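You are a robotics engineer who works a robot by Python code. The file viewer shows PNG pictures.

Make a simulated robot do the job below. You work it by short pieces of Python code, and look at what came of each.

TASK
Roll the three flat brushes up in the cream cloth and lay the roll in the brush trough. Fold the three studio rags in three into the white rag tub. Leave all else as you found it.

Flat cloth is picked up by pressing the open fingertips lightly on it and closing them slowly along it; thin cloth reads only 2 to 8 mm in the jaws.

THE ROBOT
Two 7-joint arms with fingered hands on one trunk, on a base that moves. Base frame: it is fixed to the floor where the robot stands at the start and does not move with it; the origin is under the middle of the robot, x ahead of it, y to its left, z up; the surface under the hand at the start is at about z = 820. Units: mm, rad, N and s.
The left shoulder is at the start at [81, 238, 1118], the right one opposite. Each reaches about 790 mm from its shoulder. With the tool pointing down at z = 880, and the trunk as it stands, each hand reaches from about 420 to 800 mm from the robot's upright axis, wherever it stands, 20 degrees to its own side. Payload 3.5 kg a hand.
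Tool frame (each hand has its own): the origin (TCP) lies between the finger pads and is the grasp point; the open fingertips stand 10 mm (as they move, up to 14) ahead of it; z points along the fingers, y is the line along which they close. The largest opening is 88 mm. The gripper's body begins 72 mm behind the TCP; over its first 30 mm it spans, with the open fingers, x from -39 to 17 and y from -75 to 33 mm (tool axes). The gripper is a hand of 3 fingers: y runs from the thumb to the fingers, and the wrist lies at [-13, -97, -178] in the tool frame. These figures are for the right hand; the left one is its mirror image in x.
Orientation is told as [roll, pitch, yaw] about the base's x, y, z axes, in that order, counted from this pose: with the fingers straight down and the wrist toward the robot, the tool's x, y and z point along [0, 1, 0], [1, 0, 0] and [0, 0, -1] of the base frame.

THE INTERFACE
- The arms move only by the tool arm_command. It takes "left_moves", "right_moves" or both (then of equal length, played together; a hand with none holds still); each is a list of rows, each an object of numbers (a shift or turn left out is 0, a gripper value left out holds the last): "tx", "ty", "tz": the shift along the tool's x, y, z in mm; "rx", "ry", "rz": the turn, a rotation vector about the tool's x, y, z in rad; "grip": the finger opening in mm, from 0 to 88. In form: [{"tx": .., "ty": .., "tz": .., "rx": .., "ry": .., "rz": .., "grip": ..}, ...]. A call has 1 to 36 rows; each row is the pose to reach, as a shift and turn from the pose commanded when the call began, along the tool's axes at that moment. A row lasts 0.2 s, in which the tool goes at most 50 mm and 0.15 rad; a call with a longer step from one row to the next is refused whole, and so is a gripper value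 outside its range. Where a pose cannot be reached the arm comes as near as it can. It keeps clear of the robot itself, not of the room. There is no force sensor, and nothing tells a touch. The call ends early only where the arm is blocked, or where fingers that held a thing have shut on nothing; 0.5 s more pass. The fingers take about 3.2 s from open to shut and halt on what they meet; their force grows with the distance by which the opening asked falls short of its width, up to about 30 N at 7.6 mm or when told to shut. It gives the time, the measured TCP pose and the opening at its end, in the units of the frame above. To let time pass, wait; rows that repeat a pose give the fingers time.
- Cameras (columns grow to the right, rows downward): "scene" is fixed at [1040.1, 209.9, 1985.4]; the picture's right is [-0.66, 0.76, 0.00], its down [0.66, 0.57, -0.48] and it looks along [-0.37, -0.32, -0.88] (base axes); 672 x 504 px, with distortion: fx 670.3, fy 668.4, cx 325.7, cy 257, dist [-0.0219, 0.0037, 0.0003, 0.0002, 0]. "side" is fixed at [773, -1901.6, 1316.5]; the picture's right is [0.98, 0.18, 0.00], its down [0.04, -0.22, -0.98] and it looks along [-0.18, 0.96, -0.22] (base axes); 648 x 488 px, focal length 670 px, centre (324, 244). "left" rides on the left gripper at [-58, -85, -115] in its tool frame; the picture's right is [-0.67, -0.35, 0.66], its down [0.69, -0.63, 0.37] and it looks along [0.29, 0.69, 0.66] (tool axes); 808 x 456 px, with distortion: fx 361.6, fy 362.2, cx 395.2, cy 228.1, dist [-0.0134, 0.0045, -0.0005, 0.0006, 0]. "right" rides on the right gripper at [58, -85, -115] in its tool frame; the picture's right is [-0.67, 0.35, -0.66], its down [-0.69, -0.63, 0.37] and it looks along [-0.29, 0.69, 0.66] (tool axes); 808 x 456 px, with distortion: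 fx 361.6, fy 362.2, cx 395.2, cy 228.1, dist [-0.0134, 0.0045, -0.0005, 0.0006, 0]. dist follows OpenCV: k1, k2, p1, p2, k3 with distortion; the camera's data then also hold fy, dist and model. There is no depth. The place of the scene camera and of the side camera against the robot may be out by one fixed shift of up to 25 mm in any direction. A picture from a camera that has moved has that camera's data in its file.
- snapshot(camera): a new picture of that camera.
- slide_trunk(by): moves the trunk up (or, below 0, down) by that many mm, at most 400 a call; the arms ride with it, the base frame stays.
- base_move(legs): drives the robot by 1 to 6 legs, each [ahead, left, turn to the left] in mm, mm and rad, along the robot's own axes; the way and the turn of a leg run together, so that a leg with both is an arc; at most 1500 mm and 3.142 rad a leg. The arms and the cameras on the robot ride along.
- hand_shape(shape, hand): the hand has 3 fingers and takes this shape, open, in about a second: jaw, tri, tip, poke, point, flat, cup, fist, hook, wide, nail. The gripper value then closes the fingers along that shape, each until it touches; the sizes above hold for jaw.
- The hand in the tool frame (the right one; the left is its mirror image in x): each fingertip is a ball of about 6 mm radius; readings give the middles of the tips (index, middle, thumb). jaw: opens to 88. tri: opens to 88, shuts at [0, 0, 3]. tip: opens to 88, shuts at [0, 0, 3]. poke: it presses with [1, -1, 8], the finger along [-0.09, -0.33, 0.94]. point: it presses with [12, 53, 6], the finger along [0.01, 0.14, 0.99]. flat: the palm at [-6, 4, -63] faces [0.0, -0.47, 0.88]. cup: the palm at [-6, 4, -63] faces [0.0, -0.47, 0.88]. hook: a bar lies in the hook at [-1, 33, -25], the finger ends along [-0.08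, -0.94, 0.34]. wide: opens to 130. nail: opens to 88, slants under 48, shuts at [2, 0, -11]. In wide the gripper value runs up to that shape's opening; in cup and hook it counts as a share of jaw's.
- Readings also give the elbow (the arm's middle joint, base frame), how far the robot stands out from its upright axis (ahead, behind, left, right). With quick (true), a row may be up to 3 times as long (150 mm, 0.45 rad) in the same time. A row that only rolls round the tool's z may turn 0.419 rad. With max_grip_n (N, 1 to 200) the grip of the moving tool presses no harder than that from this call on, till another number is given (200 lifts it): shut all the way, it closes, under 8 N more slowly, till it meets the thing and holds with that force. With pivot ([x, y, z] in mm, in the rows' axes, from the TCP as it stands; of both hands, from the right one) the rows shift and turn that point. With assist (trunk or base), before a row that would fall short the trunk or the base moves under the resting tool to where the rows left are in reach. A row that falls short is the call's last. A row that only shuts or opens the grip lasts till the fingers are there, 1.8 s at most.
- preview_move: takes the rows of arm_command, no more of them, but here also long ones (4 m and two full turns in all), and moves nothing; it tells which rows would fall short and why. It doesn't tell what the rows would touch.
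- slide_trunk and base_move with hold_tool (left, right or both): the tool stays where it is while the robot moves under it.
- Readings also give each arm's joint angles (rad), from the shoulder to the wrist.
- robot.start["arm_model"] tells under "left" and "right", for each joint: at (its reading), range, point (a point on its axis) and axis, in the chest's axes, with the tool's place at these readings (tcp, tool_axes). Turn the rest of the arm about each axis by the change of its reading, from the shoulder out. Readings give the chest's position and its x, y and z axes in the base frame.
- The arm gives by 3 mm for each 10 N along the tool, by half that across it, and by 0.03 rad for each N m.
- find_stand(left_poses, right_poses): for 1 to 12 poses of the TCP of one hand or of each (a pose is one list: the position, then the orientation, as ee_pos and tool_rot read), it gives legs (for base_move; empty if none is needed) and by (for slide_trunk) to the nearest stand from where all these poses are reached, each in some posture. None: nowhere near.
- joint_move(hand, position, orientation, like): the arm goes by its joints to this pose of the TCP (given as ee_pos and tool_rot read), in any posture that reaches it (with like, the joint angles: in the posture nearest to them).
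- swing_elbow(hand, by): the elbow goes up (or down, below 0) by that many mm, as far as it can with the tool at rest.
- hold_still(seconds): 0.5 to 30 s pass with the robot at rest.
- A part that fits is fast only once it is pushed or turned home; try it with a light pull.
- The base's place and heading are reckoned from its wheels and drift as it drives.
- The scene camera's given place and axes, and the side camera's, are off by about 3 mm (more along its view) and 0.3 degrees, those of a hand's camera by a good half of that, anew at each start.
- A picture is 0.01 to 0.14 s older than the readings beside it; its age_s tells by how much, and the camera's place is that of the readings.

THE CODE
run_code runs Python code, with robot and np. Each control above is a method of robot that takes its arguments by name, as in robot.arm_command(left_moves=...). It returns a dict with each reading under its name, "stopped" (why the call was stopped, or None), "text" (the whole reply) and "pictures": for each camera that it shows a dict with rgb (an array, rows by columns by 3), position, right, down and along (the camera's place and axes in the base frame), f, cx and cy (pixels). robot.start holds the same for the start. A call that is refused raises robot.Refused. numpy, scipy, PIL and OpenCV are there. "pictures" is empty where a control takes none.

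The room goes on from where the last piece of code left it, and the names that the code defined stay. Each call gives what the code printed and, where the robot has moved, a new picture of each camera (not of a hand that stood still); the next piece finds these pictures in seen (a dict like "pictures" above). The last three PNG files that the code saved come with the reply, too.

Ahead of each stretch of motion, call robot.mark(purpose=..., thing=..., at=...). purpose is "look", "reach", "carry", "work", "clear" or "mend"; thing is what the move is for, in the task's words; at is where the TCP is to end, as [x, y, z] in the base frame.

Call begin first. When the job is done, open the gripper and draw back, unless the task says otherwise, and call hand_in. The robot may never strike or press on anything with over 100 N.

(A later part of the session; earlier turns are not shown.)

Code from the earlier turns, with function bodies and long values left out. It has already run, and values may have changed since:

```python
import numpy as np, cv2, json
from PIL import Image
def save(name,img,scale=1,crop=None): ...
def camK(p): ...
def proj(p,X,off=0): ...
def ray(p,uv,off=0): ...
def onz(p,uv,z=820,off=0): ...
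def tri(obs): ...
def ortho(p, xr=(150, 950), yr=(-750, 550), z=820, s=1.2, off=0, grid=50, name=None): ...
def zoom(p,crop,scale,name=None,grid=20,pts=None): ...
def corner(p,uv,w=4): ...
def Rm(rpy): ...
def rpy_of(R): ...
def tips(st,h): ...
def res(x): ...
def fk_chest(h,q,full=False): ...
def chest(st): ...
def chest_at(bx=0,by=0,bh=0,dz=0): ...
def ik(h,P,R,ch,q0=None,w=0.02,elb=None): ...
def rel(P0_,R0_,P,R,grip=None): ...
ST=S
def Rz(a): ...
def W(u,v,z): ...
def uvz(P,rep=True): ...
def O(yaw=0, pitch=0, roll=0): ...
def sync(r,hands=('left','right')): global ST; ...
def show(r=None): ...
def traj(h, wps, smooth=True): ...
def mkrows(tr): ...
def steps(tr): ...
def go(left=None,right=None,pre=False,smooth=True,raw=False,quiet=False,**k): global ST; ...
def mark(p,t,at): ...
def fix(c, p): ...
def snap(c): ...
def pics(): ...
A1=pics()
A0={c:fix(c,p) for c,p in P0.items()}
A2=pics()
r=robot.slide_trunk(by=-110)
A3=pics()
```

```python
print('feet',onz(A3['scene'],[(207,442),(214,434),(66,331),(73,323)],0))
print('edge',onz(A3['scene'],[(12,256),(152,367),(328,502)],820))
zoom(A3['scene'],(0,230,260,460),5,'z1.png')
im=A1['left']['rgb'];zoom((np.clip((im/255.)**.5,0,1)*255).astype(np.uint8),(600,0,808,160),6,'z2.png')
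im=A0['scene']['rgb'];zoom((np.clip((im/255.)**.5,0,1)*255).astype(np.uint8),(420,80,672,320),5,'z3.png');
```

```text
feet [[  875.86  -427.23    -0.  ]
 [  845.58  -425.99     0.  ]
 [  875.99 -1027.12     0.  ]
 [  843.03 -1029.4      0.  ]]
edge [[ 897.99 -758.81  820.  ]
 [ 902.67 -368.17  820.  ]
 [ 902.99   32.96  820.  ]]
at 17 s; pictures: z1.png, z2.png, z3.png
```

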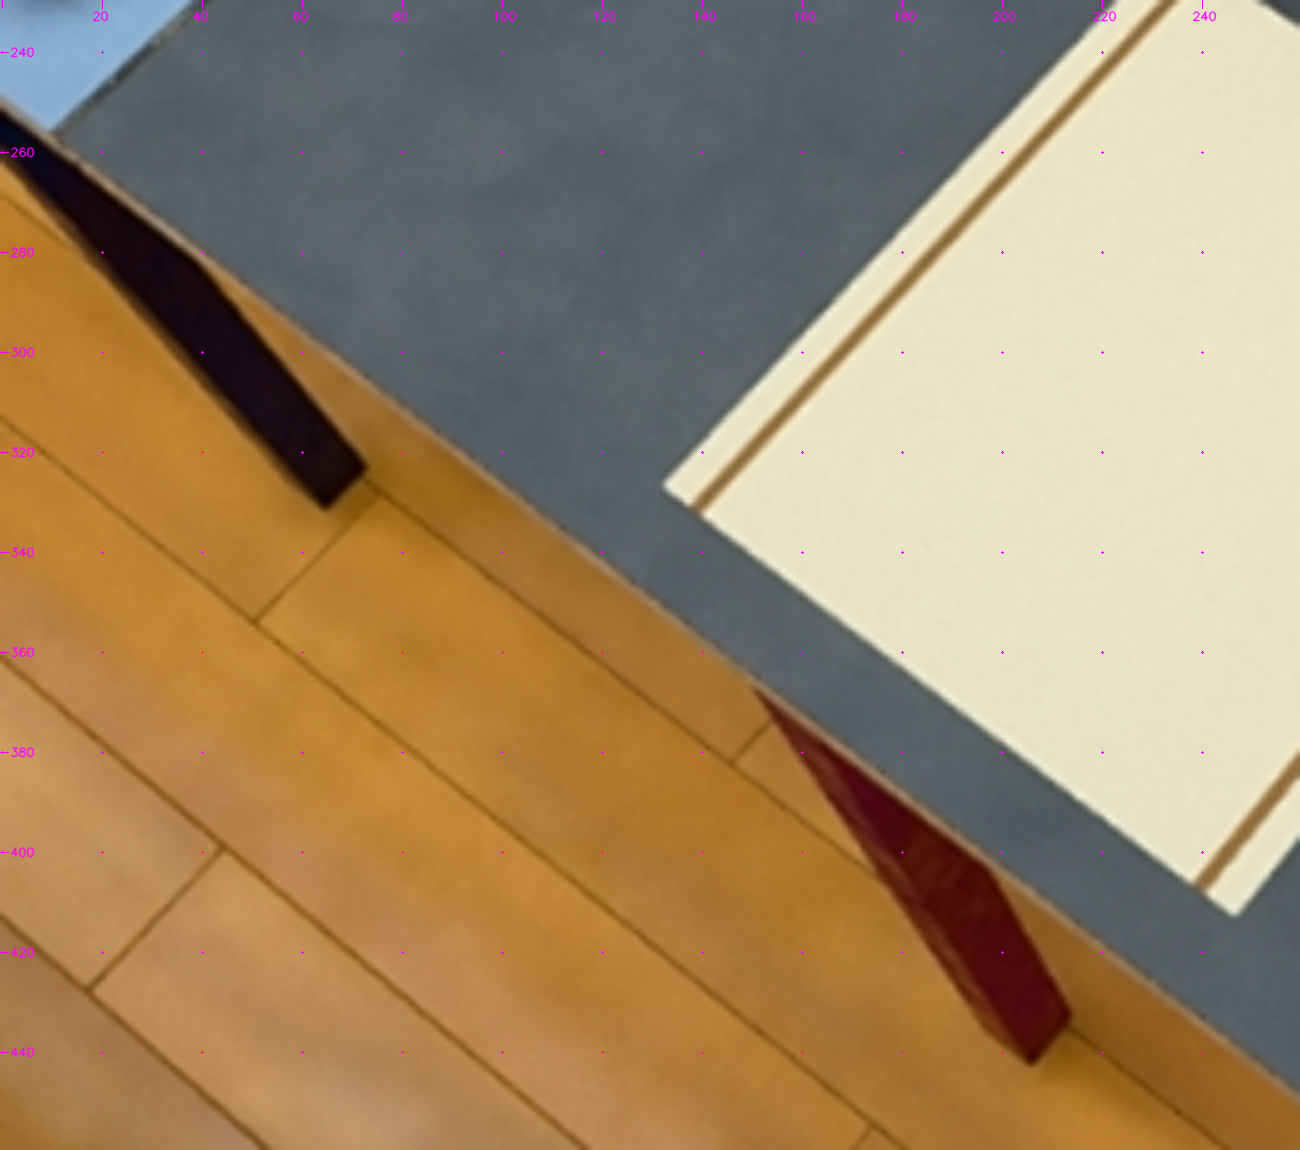

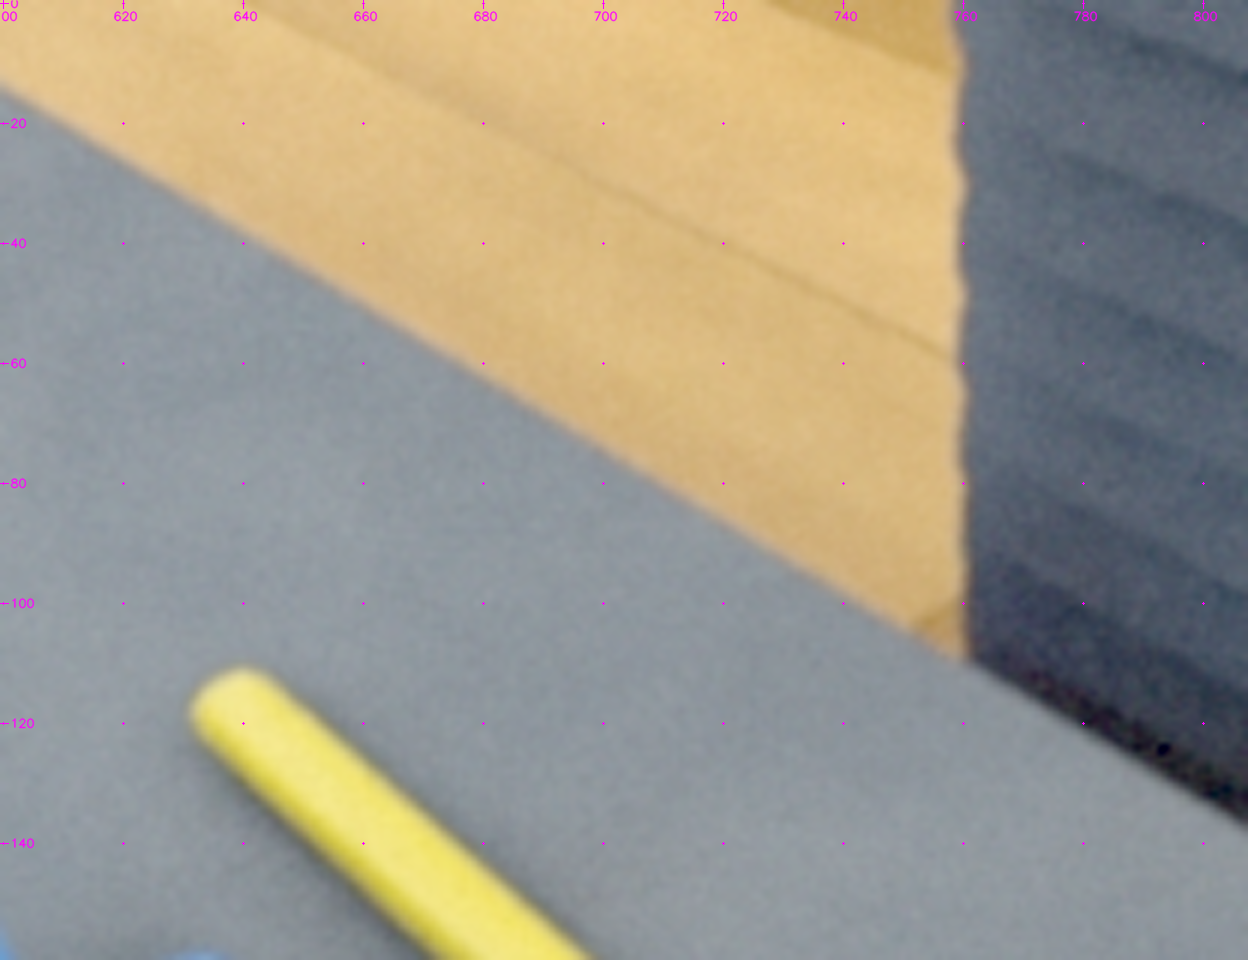

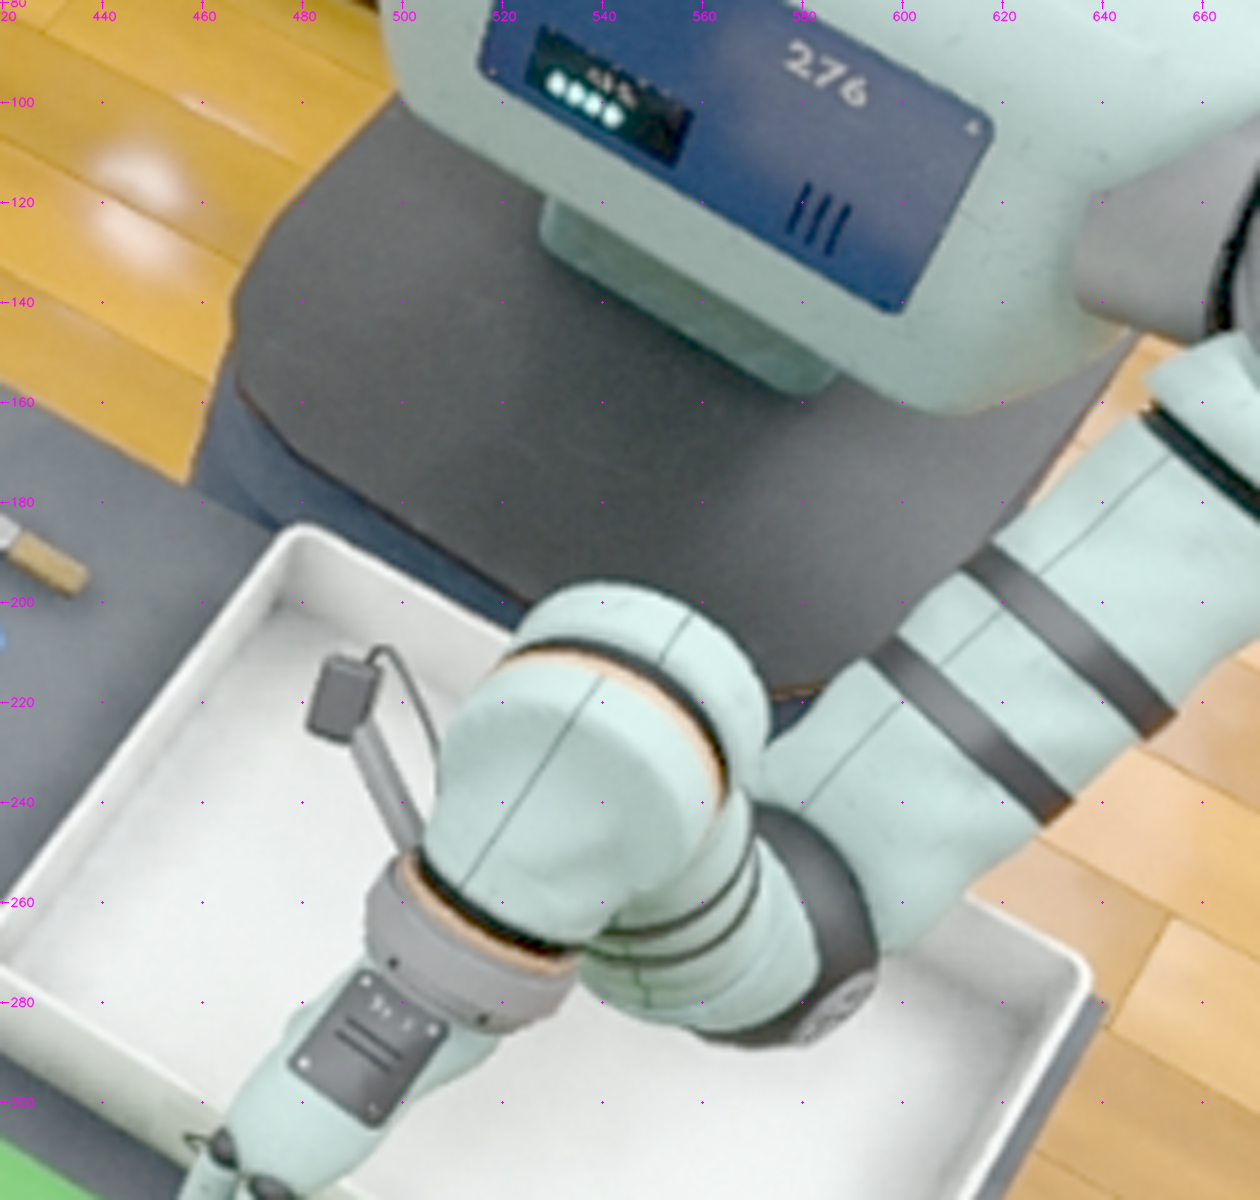

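```python
mark('carry','yellow flat brush',W(493,-329,914))
r=robot.base_move(legs=[[75,0,0]]);sync(r);show();print(r['robot x, y, heading'],uvz(list(r['robot x, y, heading'][:2])+[0]),r['chest position'])
def ikc(h,P,R,q0=None,w=.003):
    q,e,pts=ik(h,P,R,chest(ST),q0=ST[h+'_joint angles'] if q0 is None else q0,w=w)
    return q,round(e,1),uvz(pts[3]).round()
for u,v,yaw,roll in[(705,-134,-86,0),(705,-134,-86,12),(700,-82,-88,0),(700,-82,-88,12)]:
    print(u,v,roll,ikc('left',W(u,v,830),O(yaw,0,roll)))
```

```text
t 19.1 stopped None
left uvz [ 525.8  -114.37 1001.  ] rpy [  0.     0.   -80.39] w 87.6 err [0. 0. 0.] elb [ 319.  130. 1036.] q [1.689, 1.251, -0.677, 1.569, 2.644, -1.89, 0.058]
right uvz [ 494.02 -329.99  912.3 ] rpy [-0.11 -0.11 -0.23] w 9.4 err [0. 0. 0.] elb [ 369. -628. 1120.] q [2.225, 0.869, -1.438, 2.012, 1.841, -1.785, 2.22]
[-9.3, -318.8, 0.075] [ -35.36 -312.95    0.  ] [71.1, -311.2, 993.7]
705 -134 0 (array([ 1.84,  0.54, -0.73,  0.19,  2.26, -1.86, -0.88]), 11.0, array([ 409.,  -58., 1003.]))
705 -134 12 (array([ 1.66,  0.74, -0.79,  0.73,  2.21, -1.61, -0.83]), 0.0, array([394.,  14., 968.]))
700 -82 0 (array([ 1.81,  0.62, -0.63,  0.19,  2.22, -1.96, -0.92]), 14.0, array([ 406.,  -32., 1003.]))
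700 -82 12 (array([ 1.64,  0.8 , -0.75,  0.67,  2.28, -1.72, -0.92]), 0.0, array([388.,  32., 970.]))
at 19 s; pictures: scene, right, left, side
```

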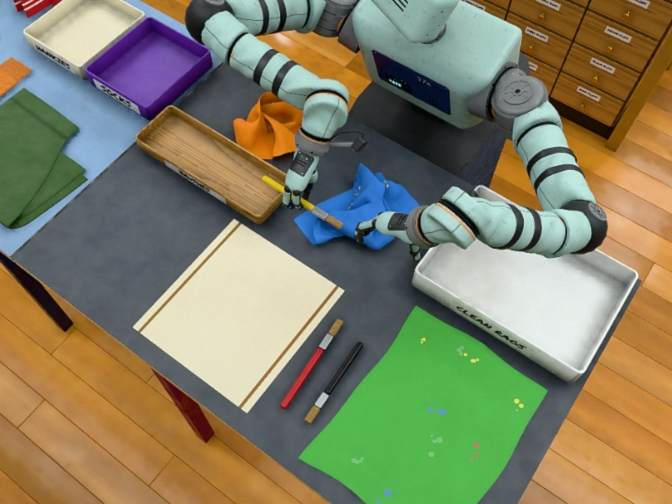

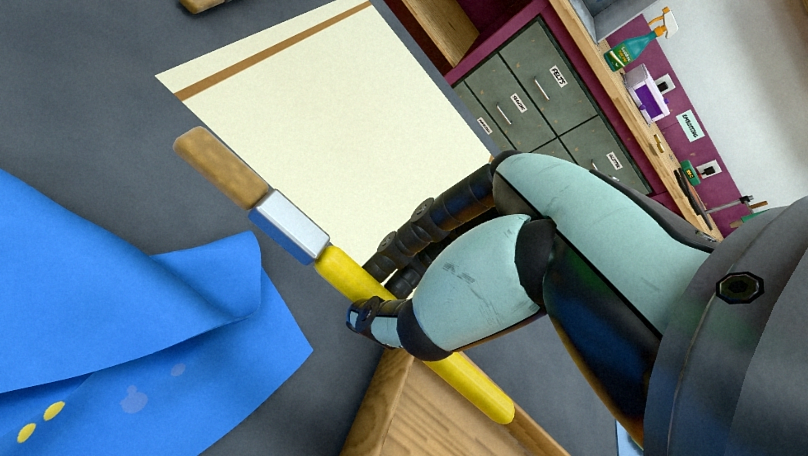

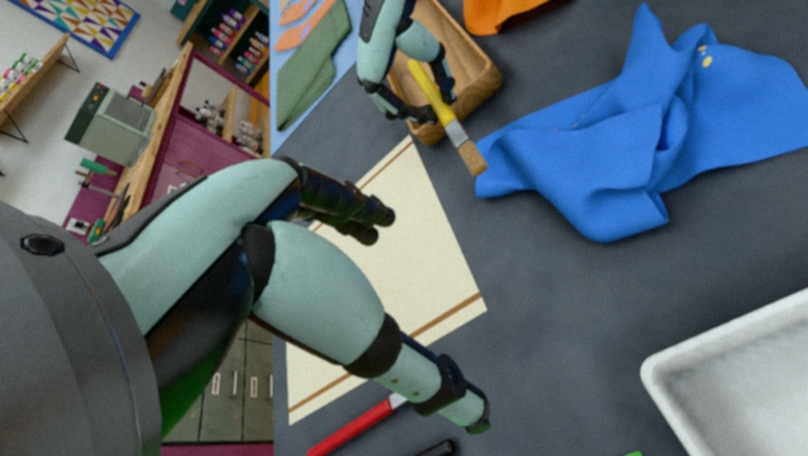

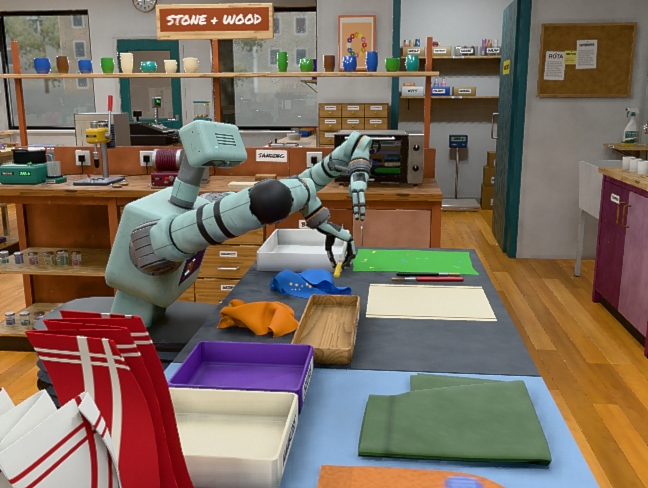

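```python
A4=pics()
cl=corner(A4['left'],(487,310),3);cr=corner(A4['right'],(155,75),3);print('NL',tri([(A4['left'],cl),(A4['right'],cr)]),onz(A4['left'],[cl],822.5),onz(A4['right'],[cr],822.5))
cl=corner(A4['left'],(289,426),3);print('FL',onz(A4['left'],[cl],822.5))
# brush in hand: end points seen by both hand cameras
e1=tri([(A4['left'],(477,170)),(A4['right'],(190,140))]);e2=tri([(A4['left'],(411,60)),(A4['right'],(509,417))]);print(e1,e2,uvz(ST['right_ee_pos']))
wr=[(W(590,-318,890),O(0),None,4),(W(645,-314,850),None,None,4),(W(646,-314,833.5),None,None,3)]
wl=[(W(660,-125,930),O(-85,0,10),45,6),(W(705,-134,868),O(-86,0,12),30,5)]
go(left=wl,right=wr,pre=True);
```

```text
NL (array([ 565.54, -174.29,  822.32]), [0.5783661749671895, 0.5783661749671369]) [[ 564.9  -173.89  822.5 ]] [[ 566.08 -174.45  822.5 ]]
FL [[ 859.43 -174.92  822.5 ]]
(array([ 493.66, -238.15,  904.58]), [0.7171269551770301, 0.7171269551770774]) (array([ 494.31, -429.73,  909.03]), [1.0319478095262584, 1.0319478095262156]) [ 494.02 -329.99  912.3 ]
{'left': (11, 31.1, 0.032), 'right': (11, 28.6, 0.001)}
every row is in reach
at 19 s; pictures: scene, side
```

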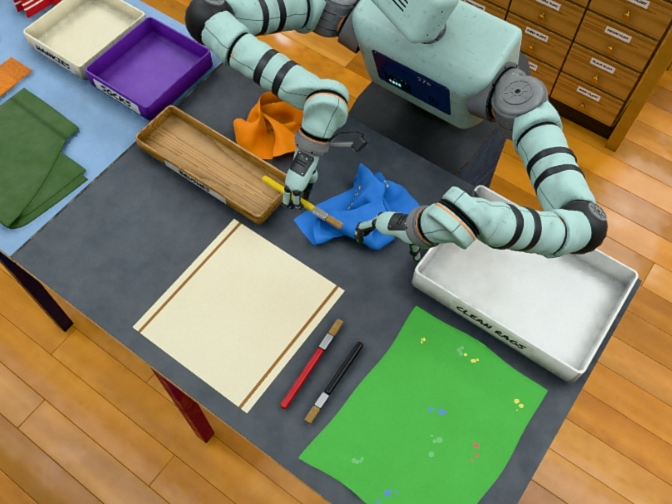

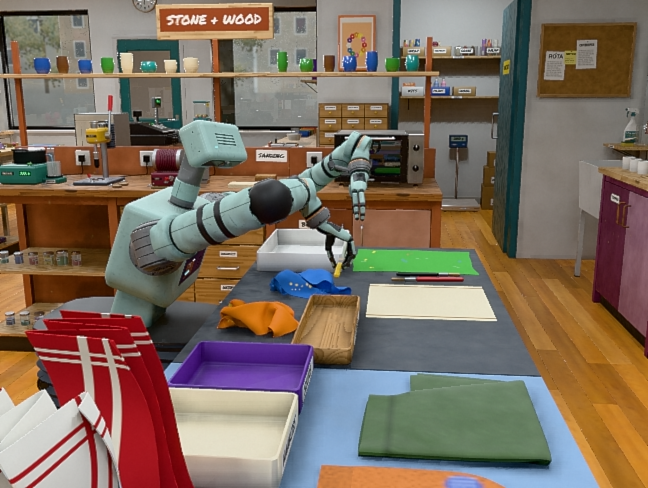

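```python
wr=[(W(590,-316,890),O(0),None,4),(W(643,-311,850),None,None,4),(W(644,-311,834),None,None,3)]
mark('carry','yellow flat brush',W(644,-311,834))
r=go(left=wl,right=wr)
mark('clear','yellow flat brush',W(600,-440,930))
r=go(right=[(None,None,22,1),(W(644,-311,855),None,24,2),(W(625,-385,910),O(3),32,3),(W(600,-440,930),O(5),40,3)])
```

```text
t 21.8 stopped None
left uvz [ 707.16 -134.5   867.1 ] rpy [ 12.09   0.23 -86.23] w 27.6 err [ 2.19 -0.32 -0.9 ] elb [395.   8. 980.] q [1.691, 0.731, -0.642, 0.742, 2.147, -1.749, -0.724]
right uvz [ 644.75 -311.48  833.4 ] rpy [-0.11  0.   -0.23] w 7.8 err [ 0.78 -0.41 -0.6 ] elb [ 403. -575. 1031.] q [1.969, 0.616, -1.403, 1.372, 1.52, -1.52, 1.73]
t 25.3 stopped None
left uvz [ 706.61 -135.05  867.6 ] rpy [ 12.2    0.23 -86.12] w 28.1 err [ 1.69 -0.92 -0.4 ] elb [395.   8. 980.] q [1.689, 0.731, -0.642, 0.745, 2.147, -1.749, -0.723]
right uvz [ 600.51 -440.69  929.1 ] rpy [-0.11  0.11  4.7 ] w 39.6 err [ 0.56 -0.64 -0.9 ] elb [ 349. -704. 1077.] q [2.0, 1.1, -1.269, 1.756, 1.747, -1.597, 1.548]
at 25 s; pictures: scene, right, left, side
```

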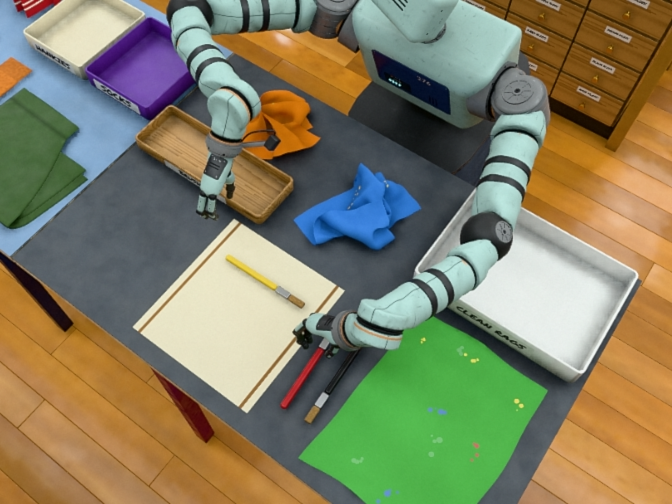

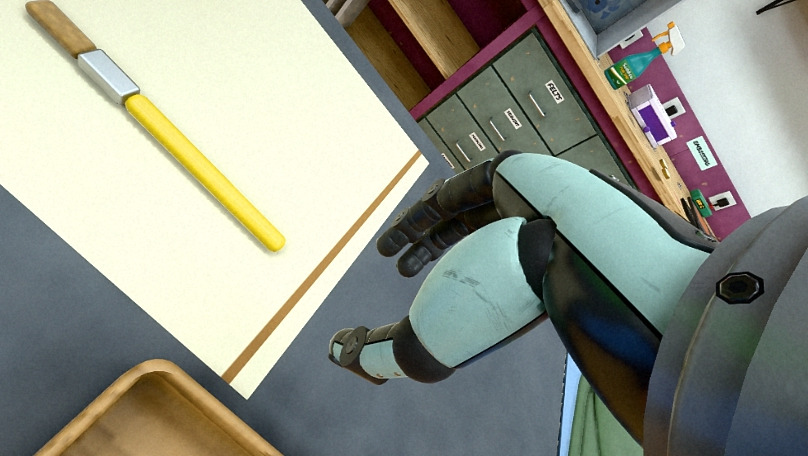

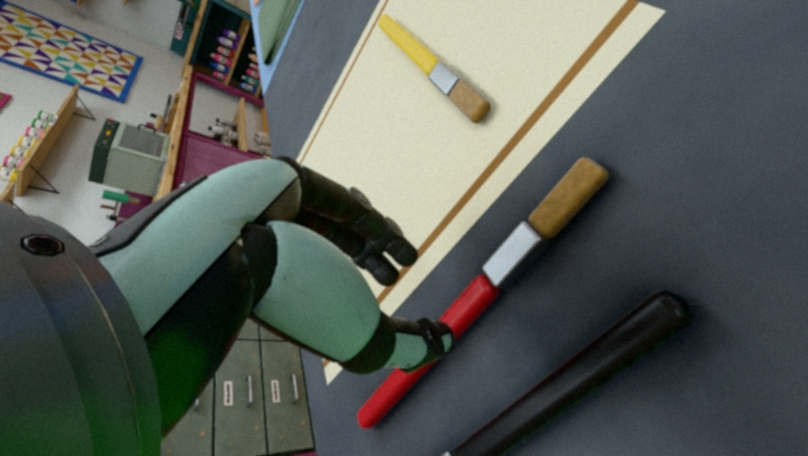

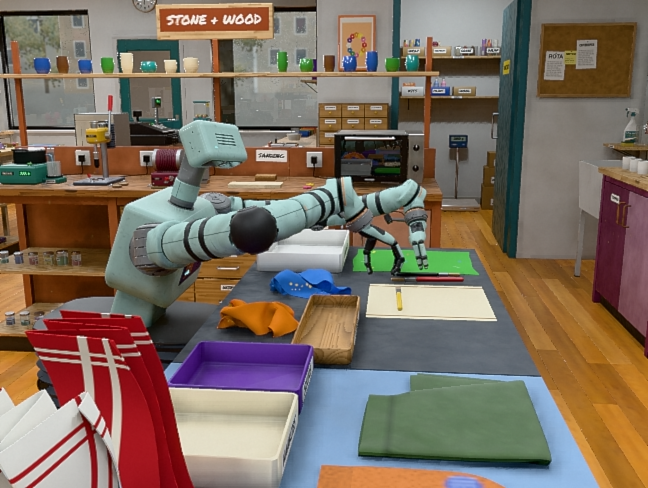

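```python
A5=pics()
ortho(A5['left'],(600,850),(-200,-40),826,4,grid=20,name='o1.png')
ortho(A5['right'],(540,720),(-480,-150),828.5,4,grid=20,name='o2.png');
```

```text
at 25 s; pictures: o1.png, o2.png
```

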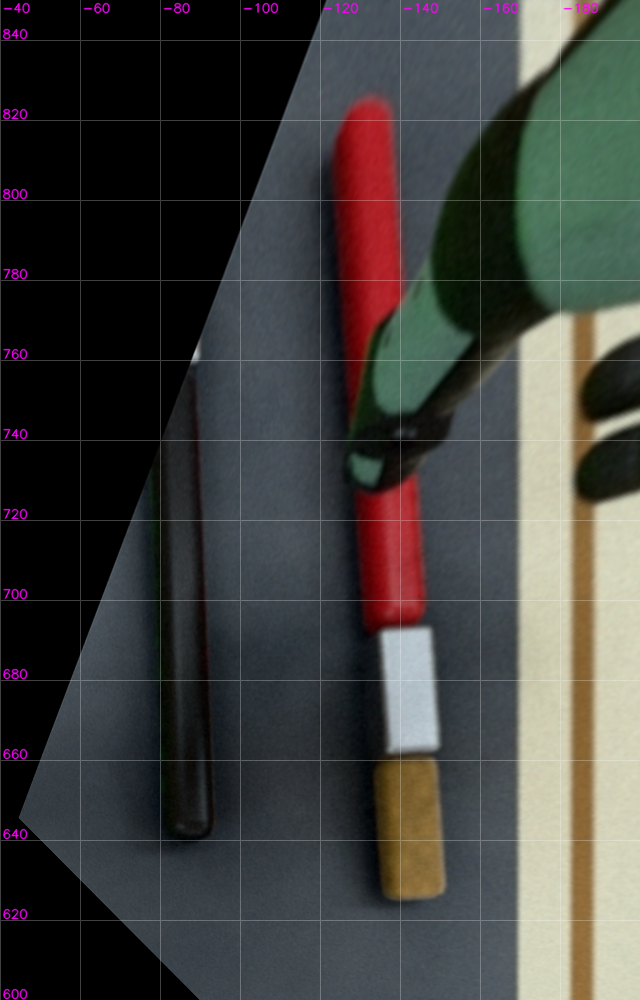

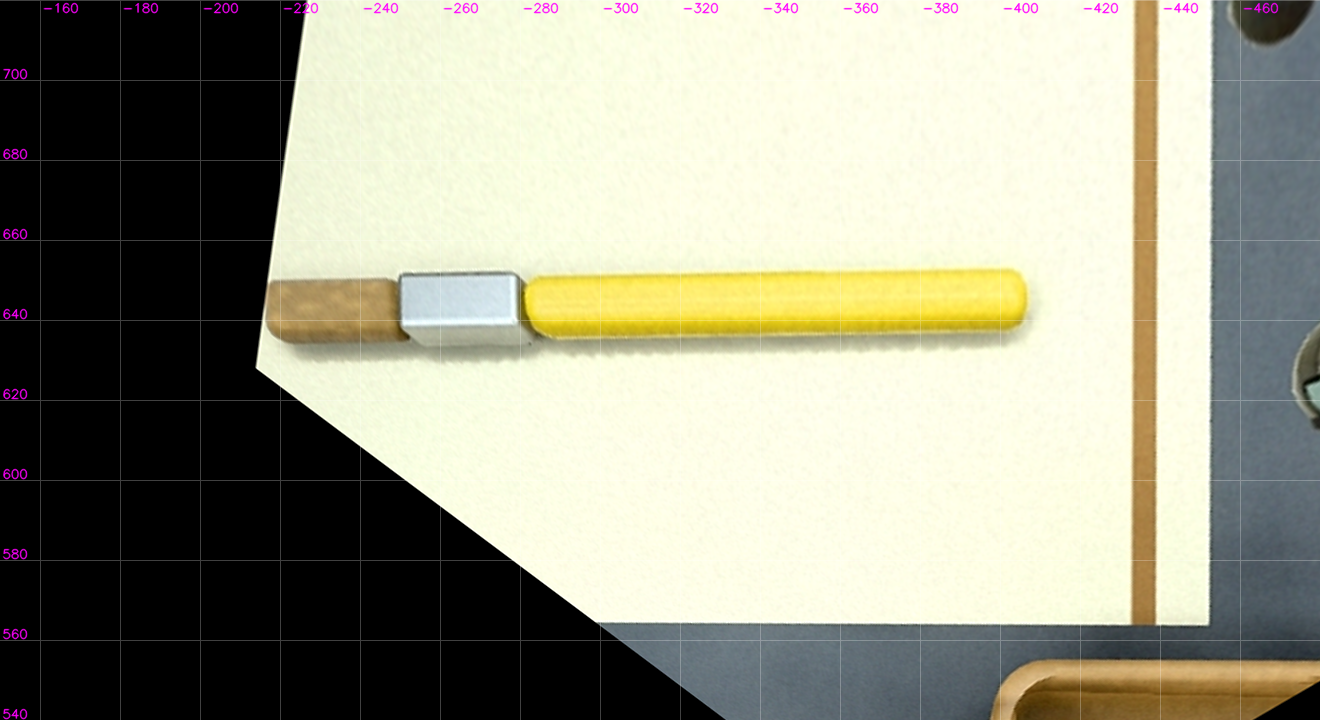

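```python
mark('reach','red flat brush',W(707,-137,831))
r=go(left=[(W(707,-137,843),O(-86.2,0,12),27,2),(W(707,-137,830.5),None,27,2),(None,None,0,1)],max_grip_n=10);print(r['left_fingertips'])
if 7<r['left_gripper_width']<18:
    mark('carry','red flat brush',W(660,-295,850))
    wl=[(W(705,-139,852),None,None,2),(W(690,-190,885),O(-55,0,12),None,5),(W(663,-285,870),O(-5,0,12),None,7),(W(660,-295,853),O(0.9,0,12),None,2)]
    if 'every row' in go(left=wl,pre=True): r=go(left=wl)
```

```text
t 28.6 stopped None
left uvz [ 708.61 -138.83  829.8 ] rpy [ 12.09   0.23 -86.23] w 10.3 err [ 1.75 -1.69 -0.7 ] elb [393.   6. 960.] q [1.628, 0.705, -0.637, 0.747, 2.098, -1.679, -0.782]
right uvz [ 600.58 -439.89  929.4 ] rpy [-0.11  0.11  4.7 ] w 39.6 err [ 0.56  0.16 -0.6 ] elb [ 349. -703. 1077.] q [2.002, 1.098, -1.269, 1.756, 1.749, -1.597, 1.55]
[[-5.4, 10.0, 2.2], [8.5, 10.3, 3.1], [-0.1, -10.4, 1.3]]
{'left': (16, 16.6, 0.125)}
every row is in reach
t 32.8 stopped None
left uvz [ 661.3  -296.88  852.4 ] rpy [12.2   0.    0.63] w 10.3 err [ 1.45 -1.77 -0.6 ] elb [ 409.  -79. 1005.] q [1.894, 0.508, -1.182, 1.22, 1.475, -1.873, 1.63]
right uvz [ 600.61 -440.69  929.3 ] rpy [-0.11  0.11  4.7 ] w 39.6 err [ 0.66 -0.64 -0.7 ] elb [ 350. -703. 1077.] q [2.004, 1.098, -1.269, 1.756, 1.749, -1.599, 1.55]
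at 33 s; pictures: scene, left, side
```

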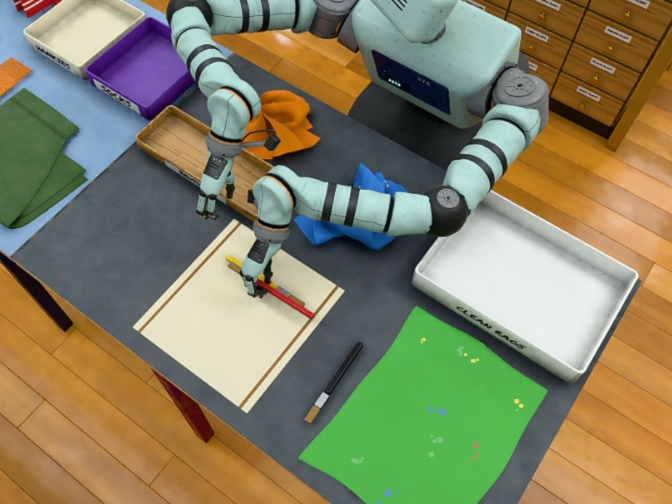

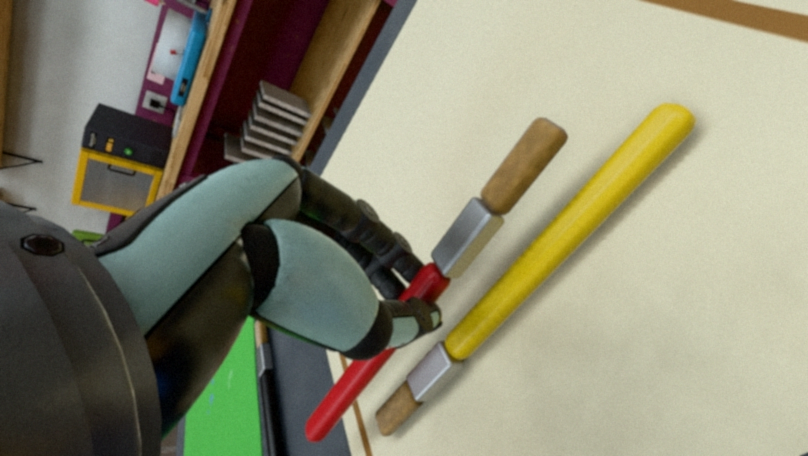

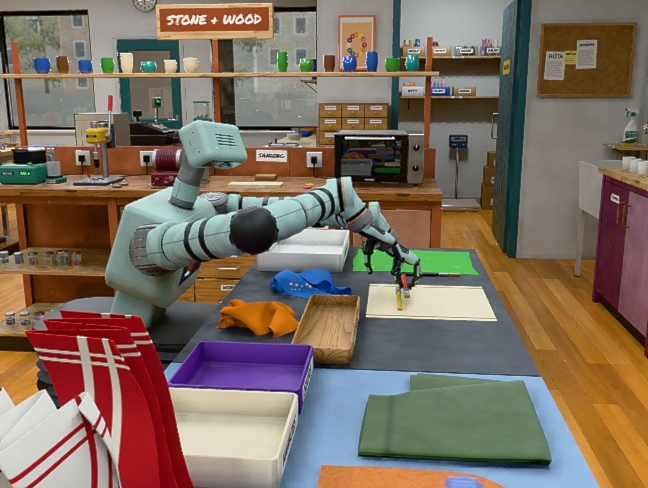

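```python
A6=pics();A6['right']=snap('right')
zoom(A6['right'],(0,0,400,300),3,'z1.png')
ortho(A6['left'],(600,720),(-440,-160),848,4,grid=20,name='o1.png')
ortho(A6['right'],(600,720),(-440,-160),848,4,grid=20,name='o2.png');
```

```text
at 33 s; pictures: z1.png, o1.png, o2.png
```

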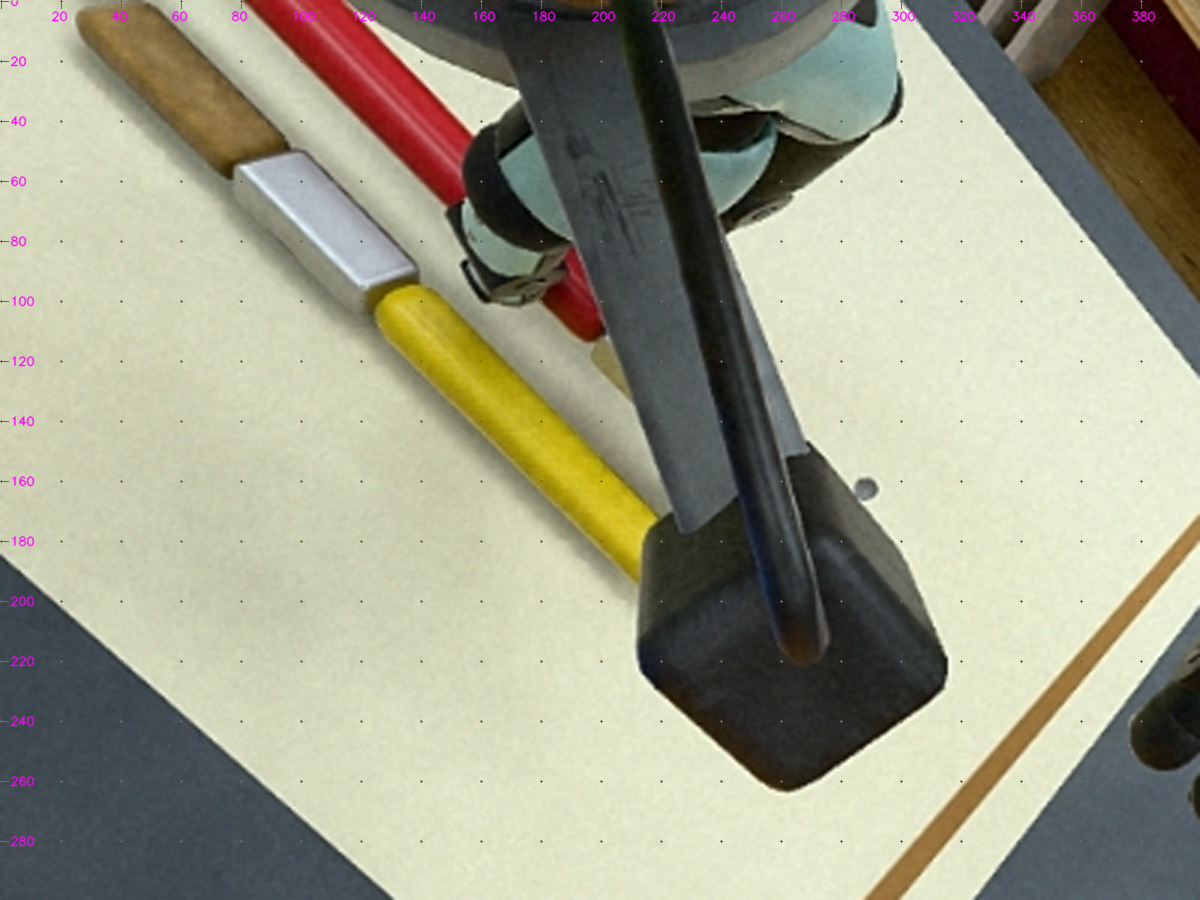

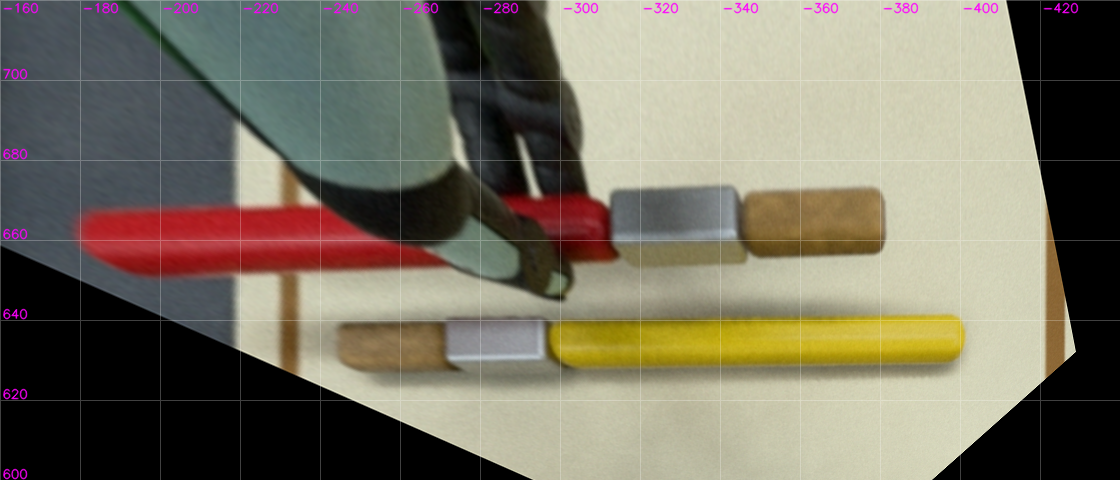

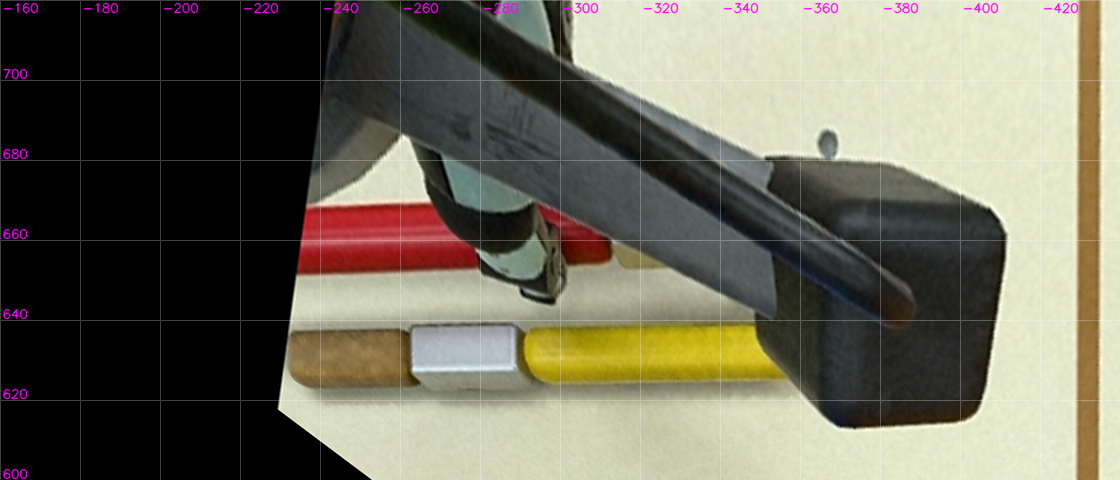

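```python
wl=[(W(656.5,-326,848),O(0.6,0,12),None,3),(W(656.5,-326,843),None,None,1)]
wr=[(W(595,-485,930),None,None,3)]
if 'every row' in go(left=wl,right=wr,pre=True):
    mark('carry','red flat brush',W(656.5,-326,843))
    r=go(left=wl,right=wr)
    mark('reach','black flat brush',W(707,-83,862))
    wl=[(None,None,21,1),(W(657,-322,865),None,24,2),(W(685,-190,895),O(-45,0,12),27,6),(W(706,-86,872),O(-85,0,12),27,6),(W(706,-83,860),O(-88,0,12),27,2)]
    r=go(left=wl)
```

```text
{'left': (4, 16.2, 0.002), 'right': (4, 15.1, 0.0)}
every row is in reach
t 34.8 stopped None
left uvz [ 658.52 -326.96  842.4 ] rpy [12.2  -0.11  0.63] w 10.3 err [ 2.1  -0.79 -0.6 ] elb [ 407. -108. 1000.] q [1.906, 0.414, -1.194, 1.134, 1.449, -1.861, 1.641]
right uvz [ 595.67 -484.94  929.3 ] rpy [0.11 0.11 5.21] w 39.6 err [ 0.66  0.12 -0.7 ] elb [ 327. -736. 1073.] q [1.953, 1.225, -1.234, 1.808, 1.759, -1.555, 1.45]
t 40.1 stopped None
left uvz [707.63 -84.77 859.8 ] rpy [ 12.09  -0.11 -88.12] w 27.6 err [ 1.77 -1.63 -0.2 ] elb [392.  17. 985.] q [1.693, 0.764, -0.613, 0.607, 2.211, -1.838, -0.859]
right uvz [ 595.64 -484.03  929.4 ] rpy [0.   0.11 5.21] w 39.6 err [ 0.56  1.02 -0.6 ] elb [ 326. -736. 1073.] q [1.951, 1.225, -1.234, 1.808, 1.759, -1.553, 1.45]
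at 40 s; pictures: scene, right, left, side
```

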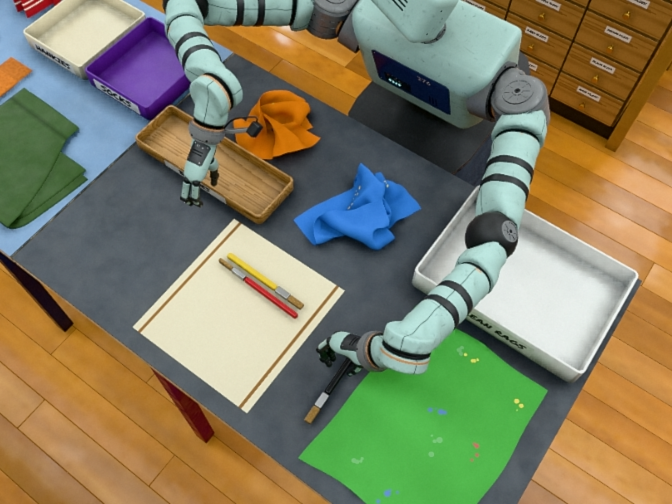

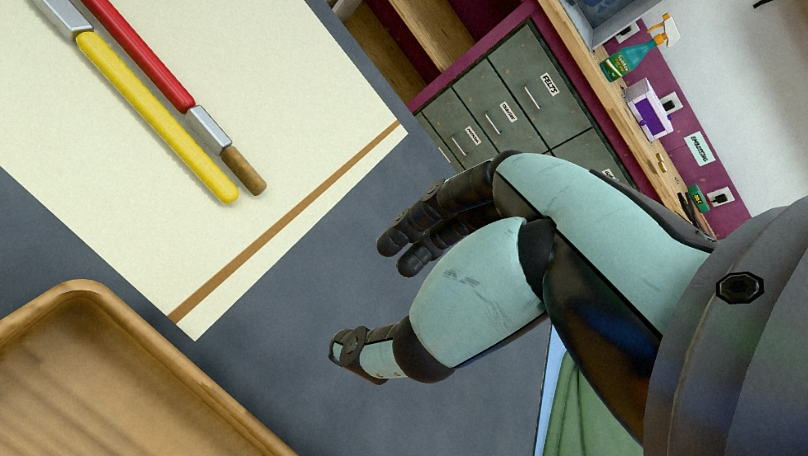

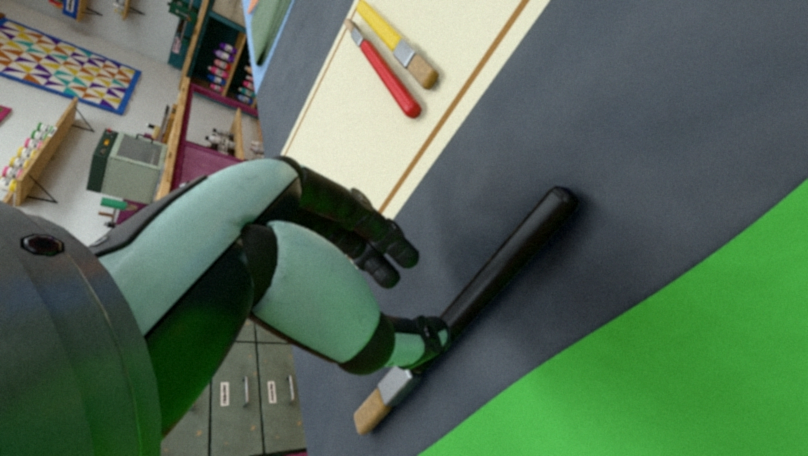

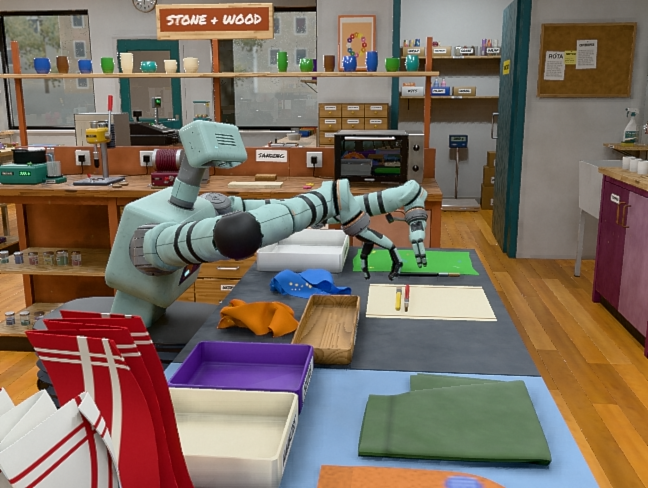

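```python
A7=pics()
ortho(A7['left'],(600,850),(-160,-20),826,4,grid=20,name='o1.png')
a=ortho(A7['right'],(610,700),(-480,-150),828.5,4,grid=20)
b=ortho(A7['scene'],(610,700),(-480,-150),828.5,4,grid=20)
c=ortho(A7['left'],(610,700),(-480,-150),828.5,4,grid=20)
Image.fromarray(np.vstack([a,b,c])).save('o2.png')
```

```text
at 40 s; pictures: o1.png, o2.png
```

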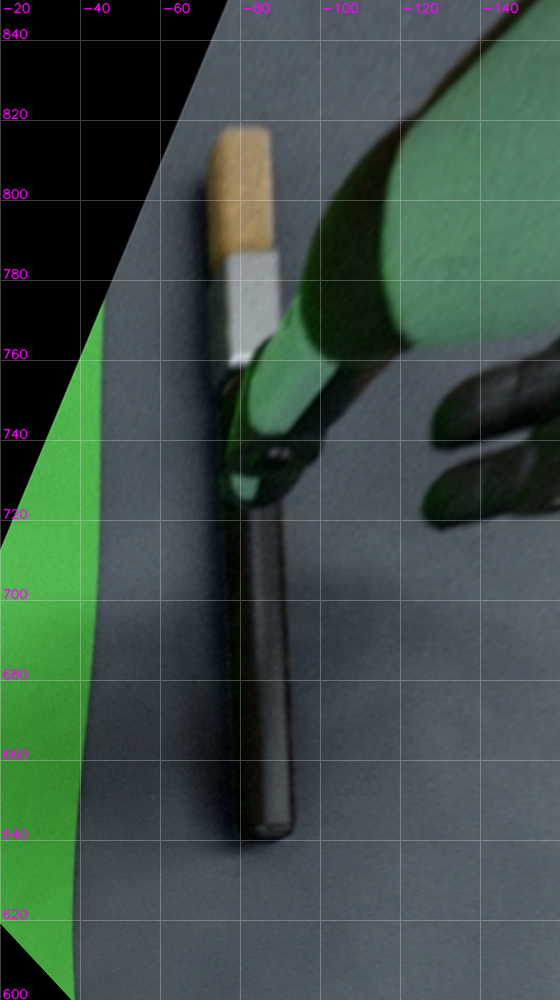

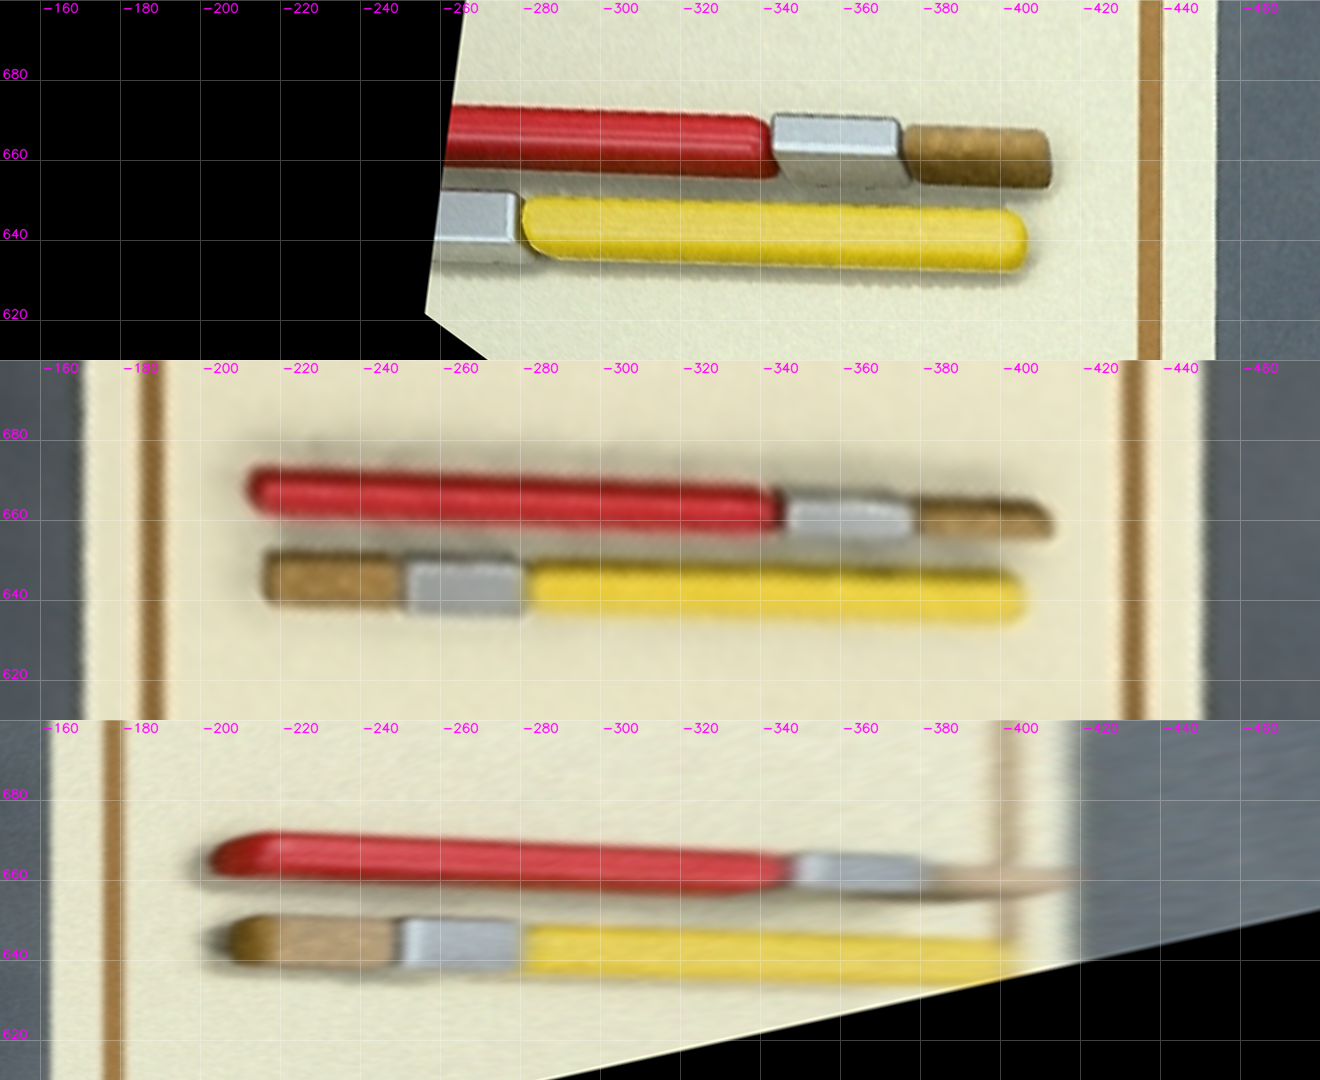

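```python
mark('reach','black flat brush',W(708,-83,831))
r=go(left=[(W(708,-82.5,843),O(-87.7,0,12),27,2),(W(708,-82.5,830.5),None,27,2),(None,None,0,1)],max_grip_n=10);print(r['left_fingertips'])
if 7<r['left_gripper_width']<18:
    mark('carry','black flat brush',W(652,-330,846))
    wl=[(W(706,-85,852),None,None,2),(W(690,-170,890),O(-55,0,12),None,5),(W(655,-318,875),O(-7,0,12),None,7),(W(651.5,-330,855),O(-1.6,0,12),None,2),(W(651.5,-330,846),None,None,2)]
    r=go(left=wl)
```

```text
t 42.9 stopped None
left uvz [709.81 -83.94 830.2 ] rpy [ 11.92  -0.11 -87.61] w 9.9 err [ 1.92 -1.29 -0.3 ] elb [391.  16. 970.] q [1.648, 0.745, -0.606, 0.597, 2.175, -1.784, -0.913]
right uvz [ 595.54 -484.03  929.5 ] rpy [0.   0.11 5.21] w 39.6 err [ 0.46  1.02 -0.5 ] elb [ 326. -736. 1073.] q [1.951, 1.225, -1.234, 1.808, 1.759, -1.553, 1.45]
[[-4.4, 9.0, 3.7], [8.3, 10.0, 2.9], [0.4, -11.6, 1.9]]
t 44.9 stopped stopped in row 9 (left hand): the held thing left the tool; the commanded pose is now the measured one
left uvz [ 685.01 -193.98  889.3 ] rpy [ 12.09   0.17 -47.9 ] w 0.0 err [ 22.25 138.31  43.3 ] elb [384.  39. 991.] q [1.705, 0.86, -0.892, 1.314, 1.696, -1.431, 0.307]
right uvz [ 595.58 -484.73  929.3 ] rpy [0.11 0.11 5.21] w 39.6 err [ 0.56  0.32 -0.7 ] elb [ 328. -735. 1073.] q [1.951, 1.225, -1.236, 1.808, 1.759, -1.553, 1.45]
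t: 44.9
left_ee_pos: [698.9, -141.2, 889.3]
left_tool_rot: [0.211, 0.003, -0.754]
left_gripper_width: 0.0
left_shape: jaw
left_fingertips: [[-4.7, 2.6, 3.9], [8.6, 2.9, 2.8], [0.2, -6.2, 2.8]]
left_joint angles: [1.705, 0.86, -0.892, 1.314, 1.696, -1.431, 0.307]
left_elbow: [380.0, 66.0, 991.0]
right_ee_pos: [633.6, -438.3, 929.3]
right_tool_rot: [0.002, 0.002, 0.173]
right_gripper_width: 39.6
right_shape: jaw
right_fingertips: [[4.3, 25.9, 3.0], [-10.2, 25.9, 3.0], [0.0, -27.1, 1.5]]
right_joint angles: [1.951, 1.225, -1.236, 1.808, 1.759, -1.553, 1.45]
right_elbow: [387.0, -710.0, 1073.0]
left joints allow a turn about the tool's z of: [0.873, -2.269]
trunk travel left (down, up): [-87.0, 367.0]
robot x, y, heading: [-9.5, -318.8, 0.075]
stands out: [750.0, 260.0, 430.0, 490.0]
chest position: [72.1, -312.8, 993.4]
chest axes: [[0.9335, 0.0726, -0.3511], [-0.0772, 0.997, 0.0008], [0.3501, 0.0263, 0.9363]]
stopped in row 9 (left hand): the held thing left the tool; the commanded pose is now the measured one
at 45 s; pictures: scene, left, side
```

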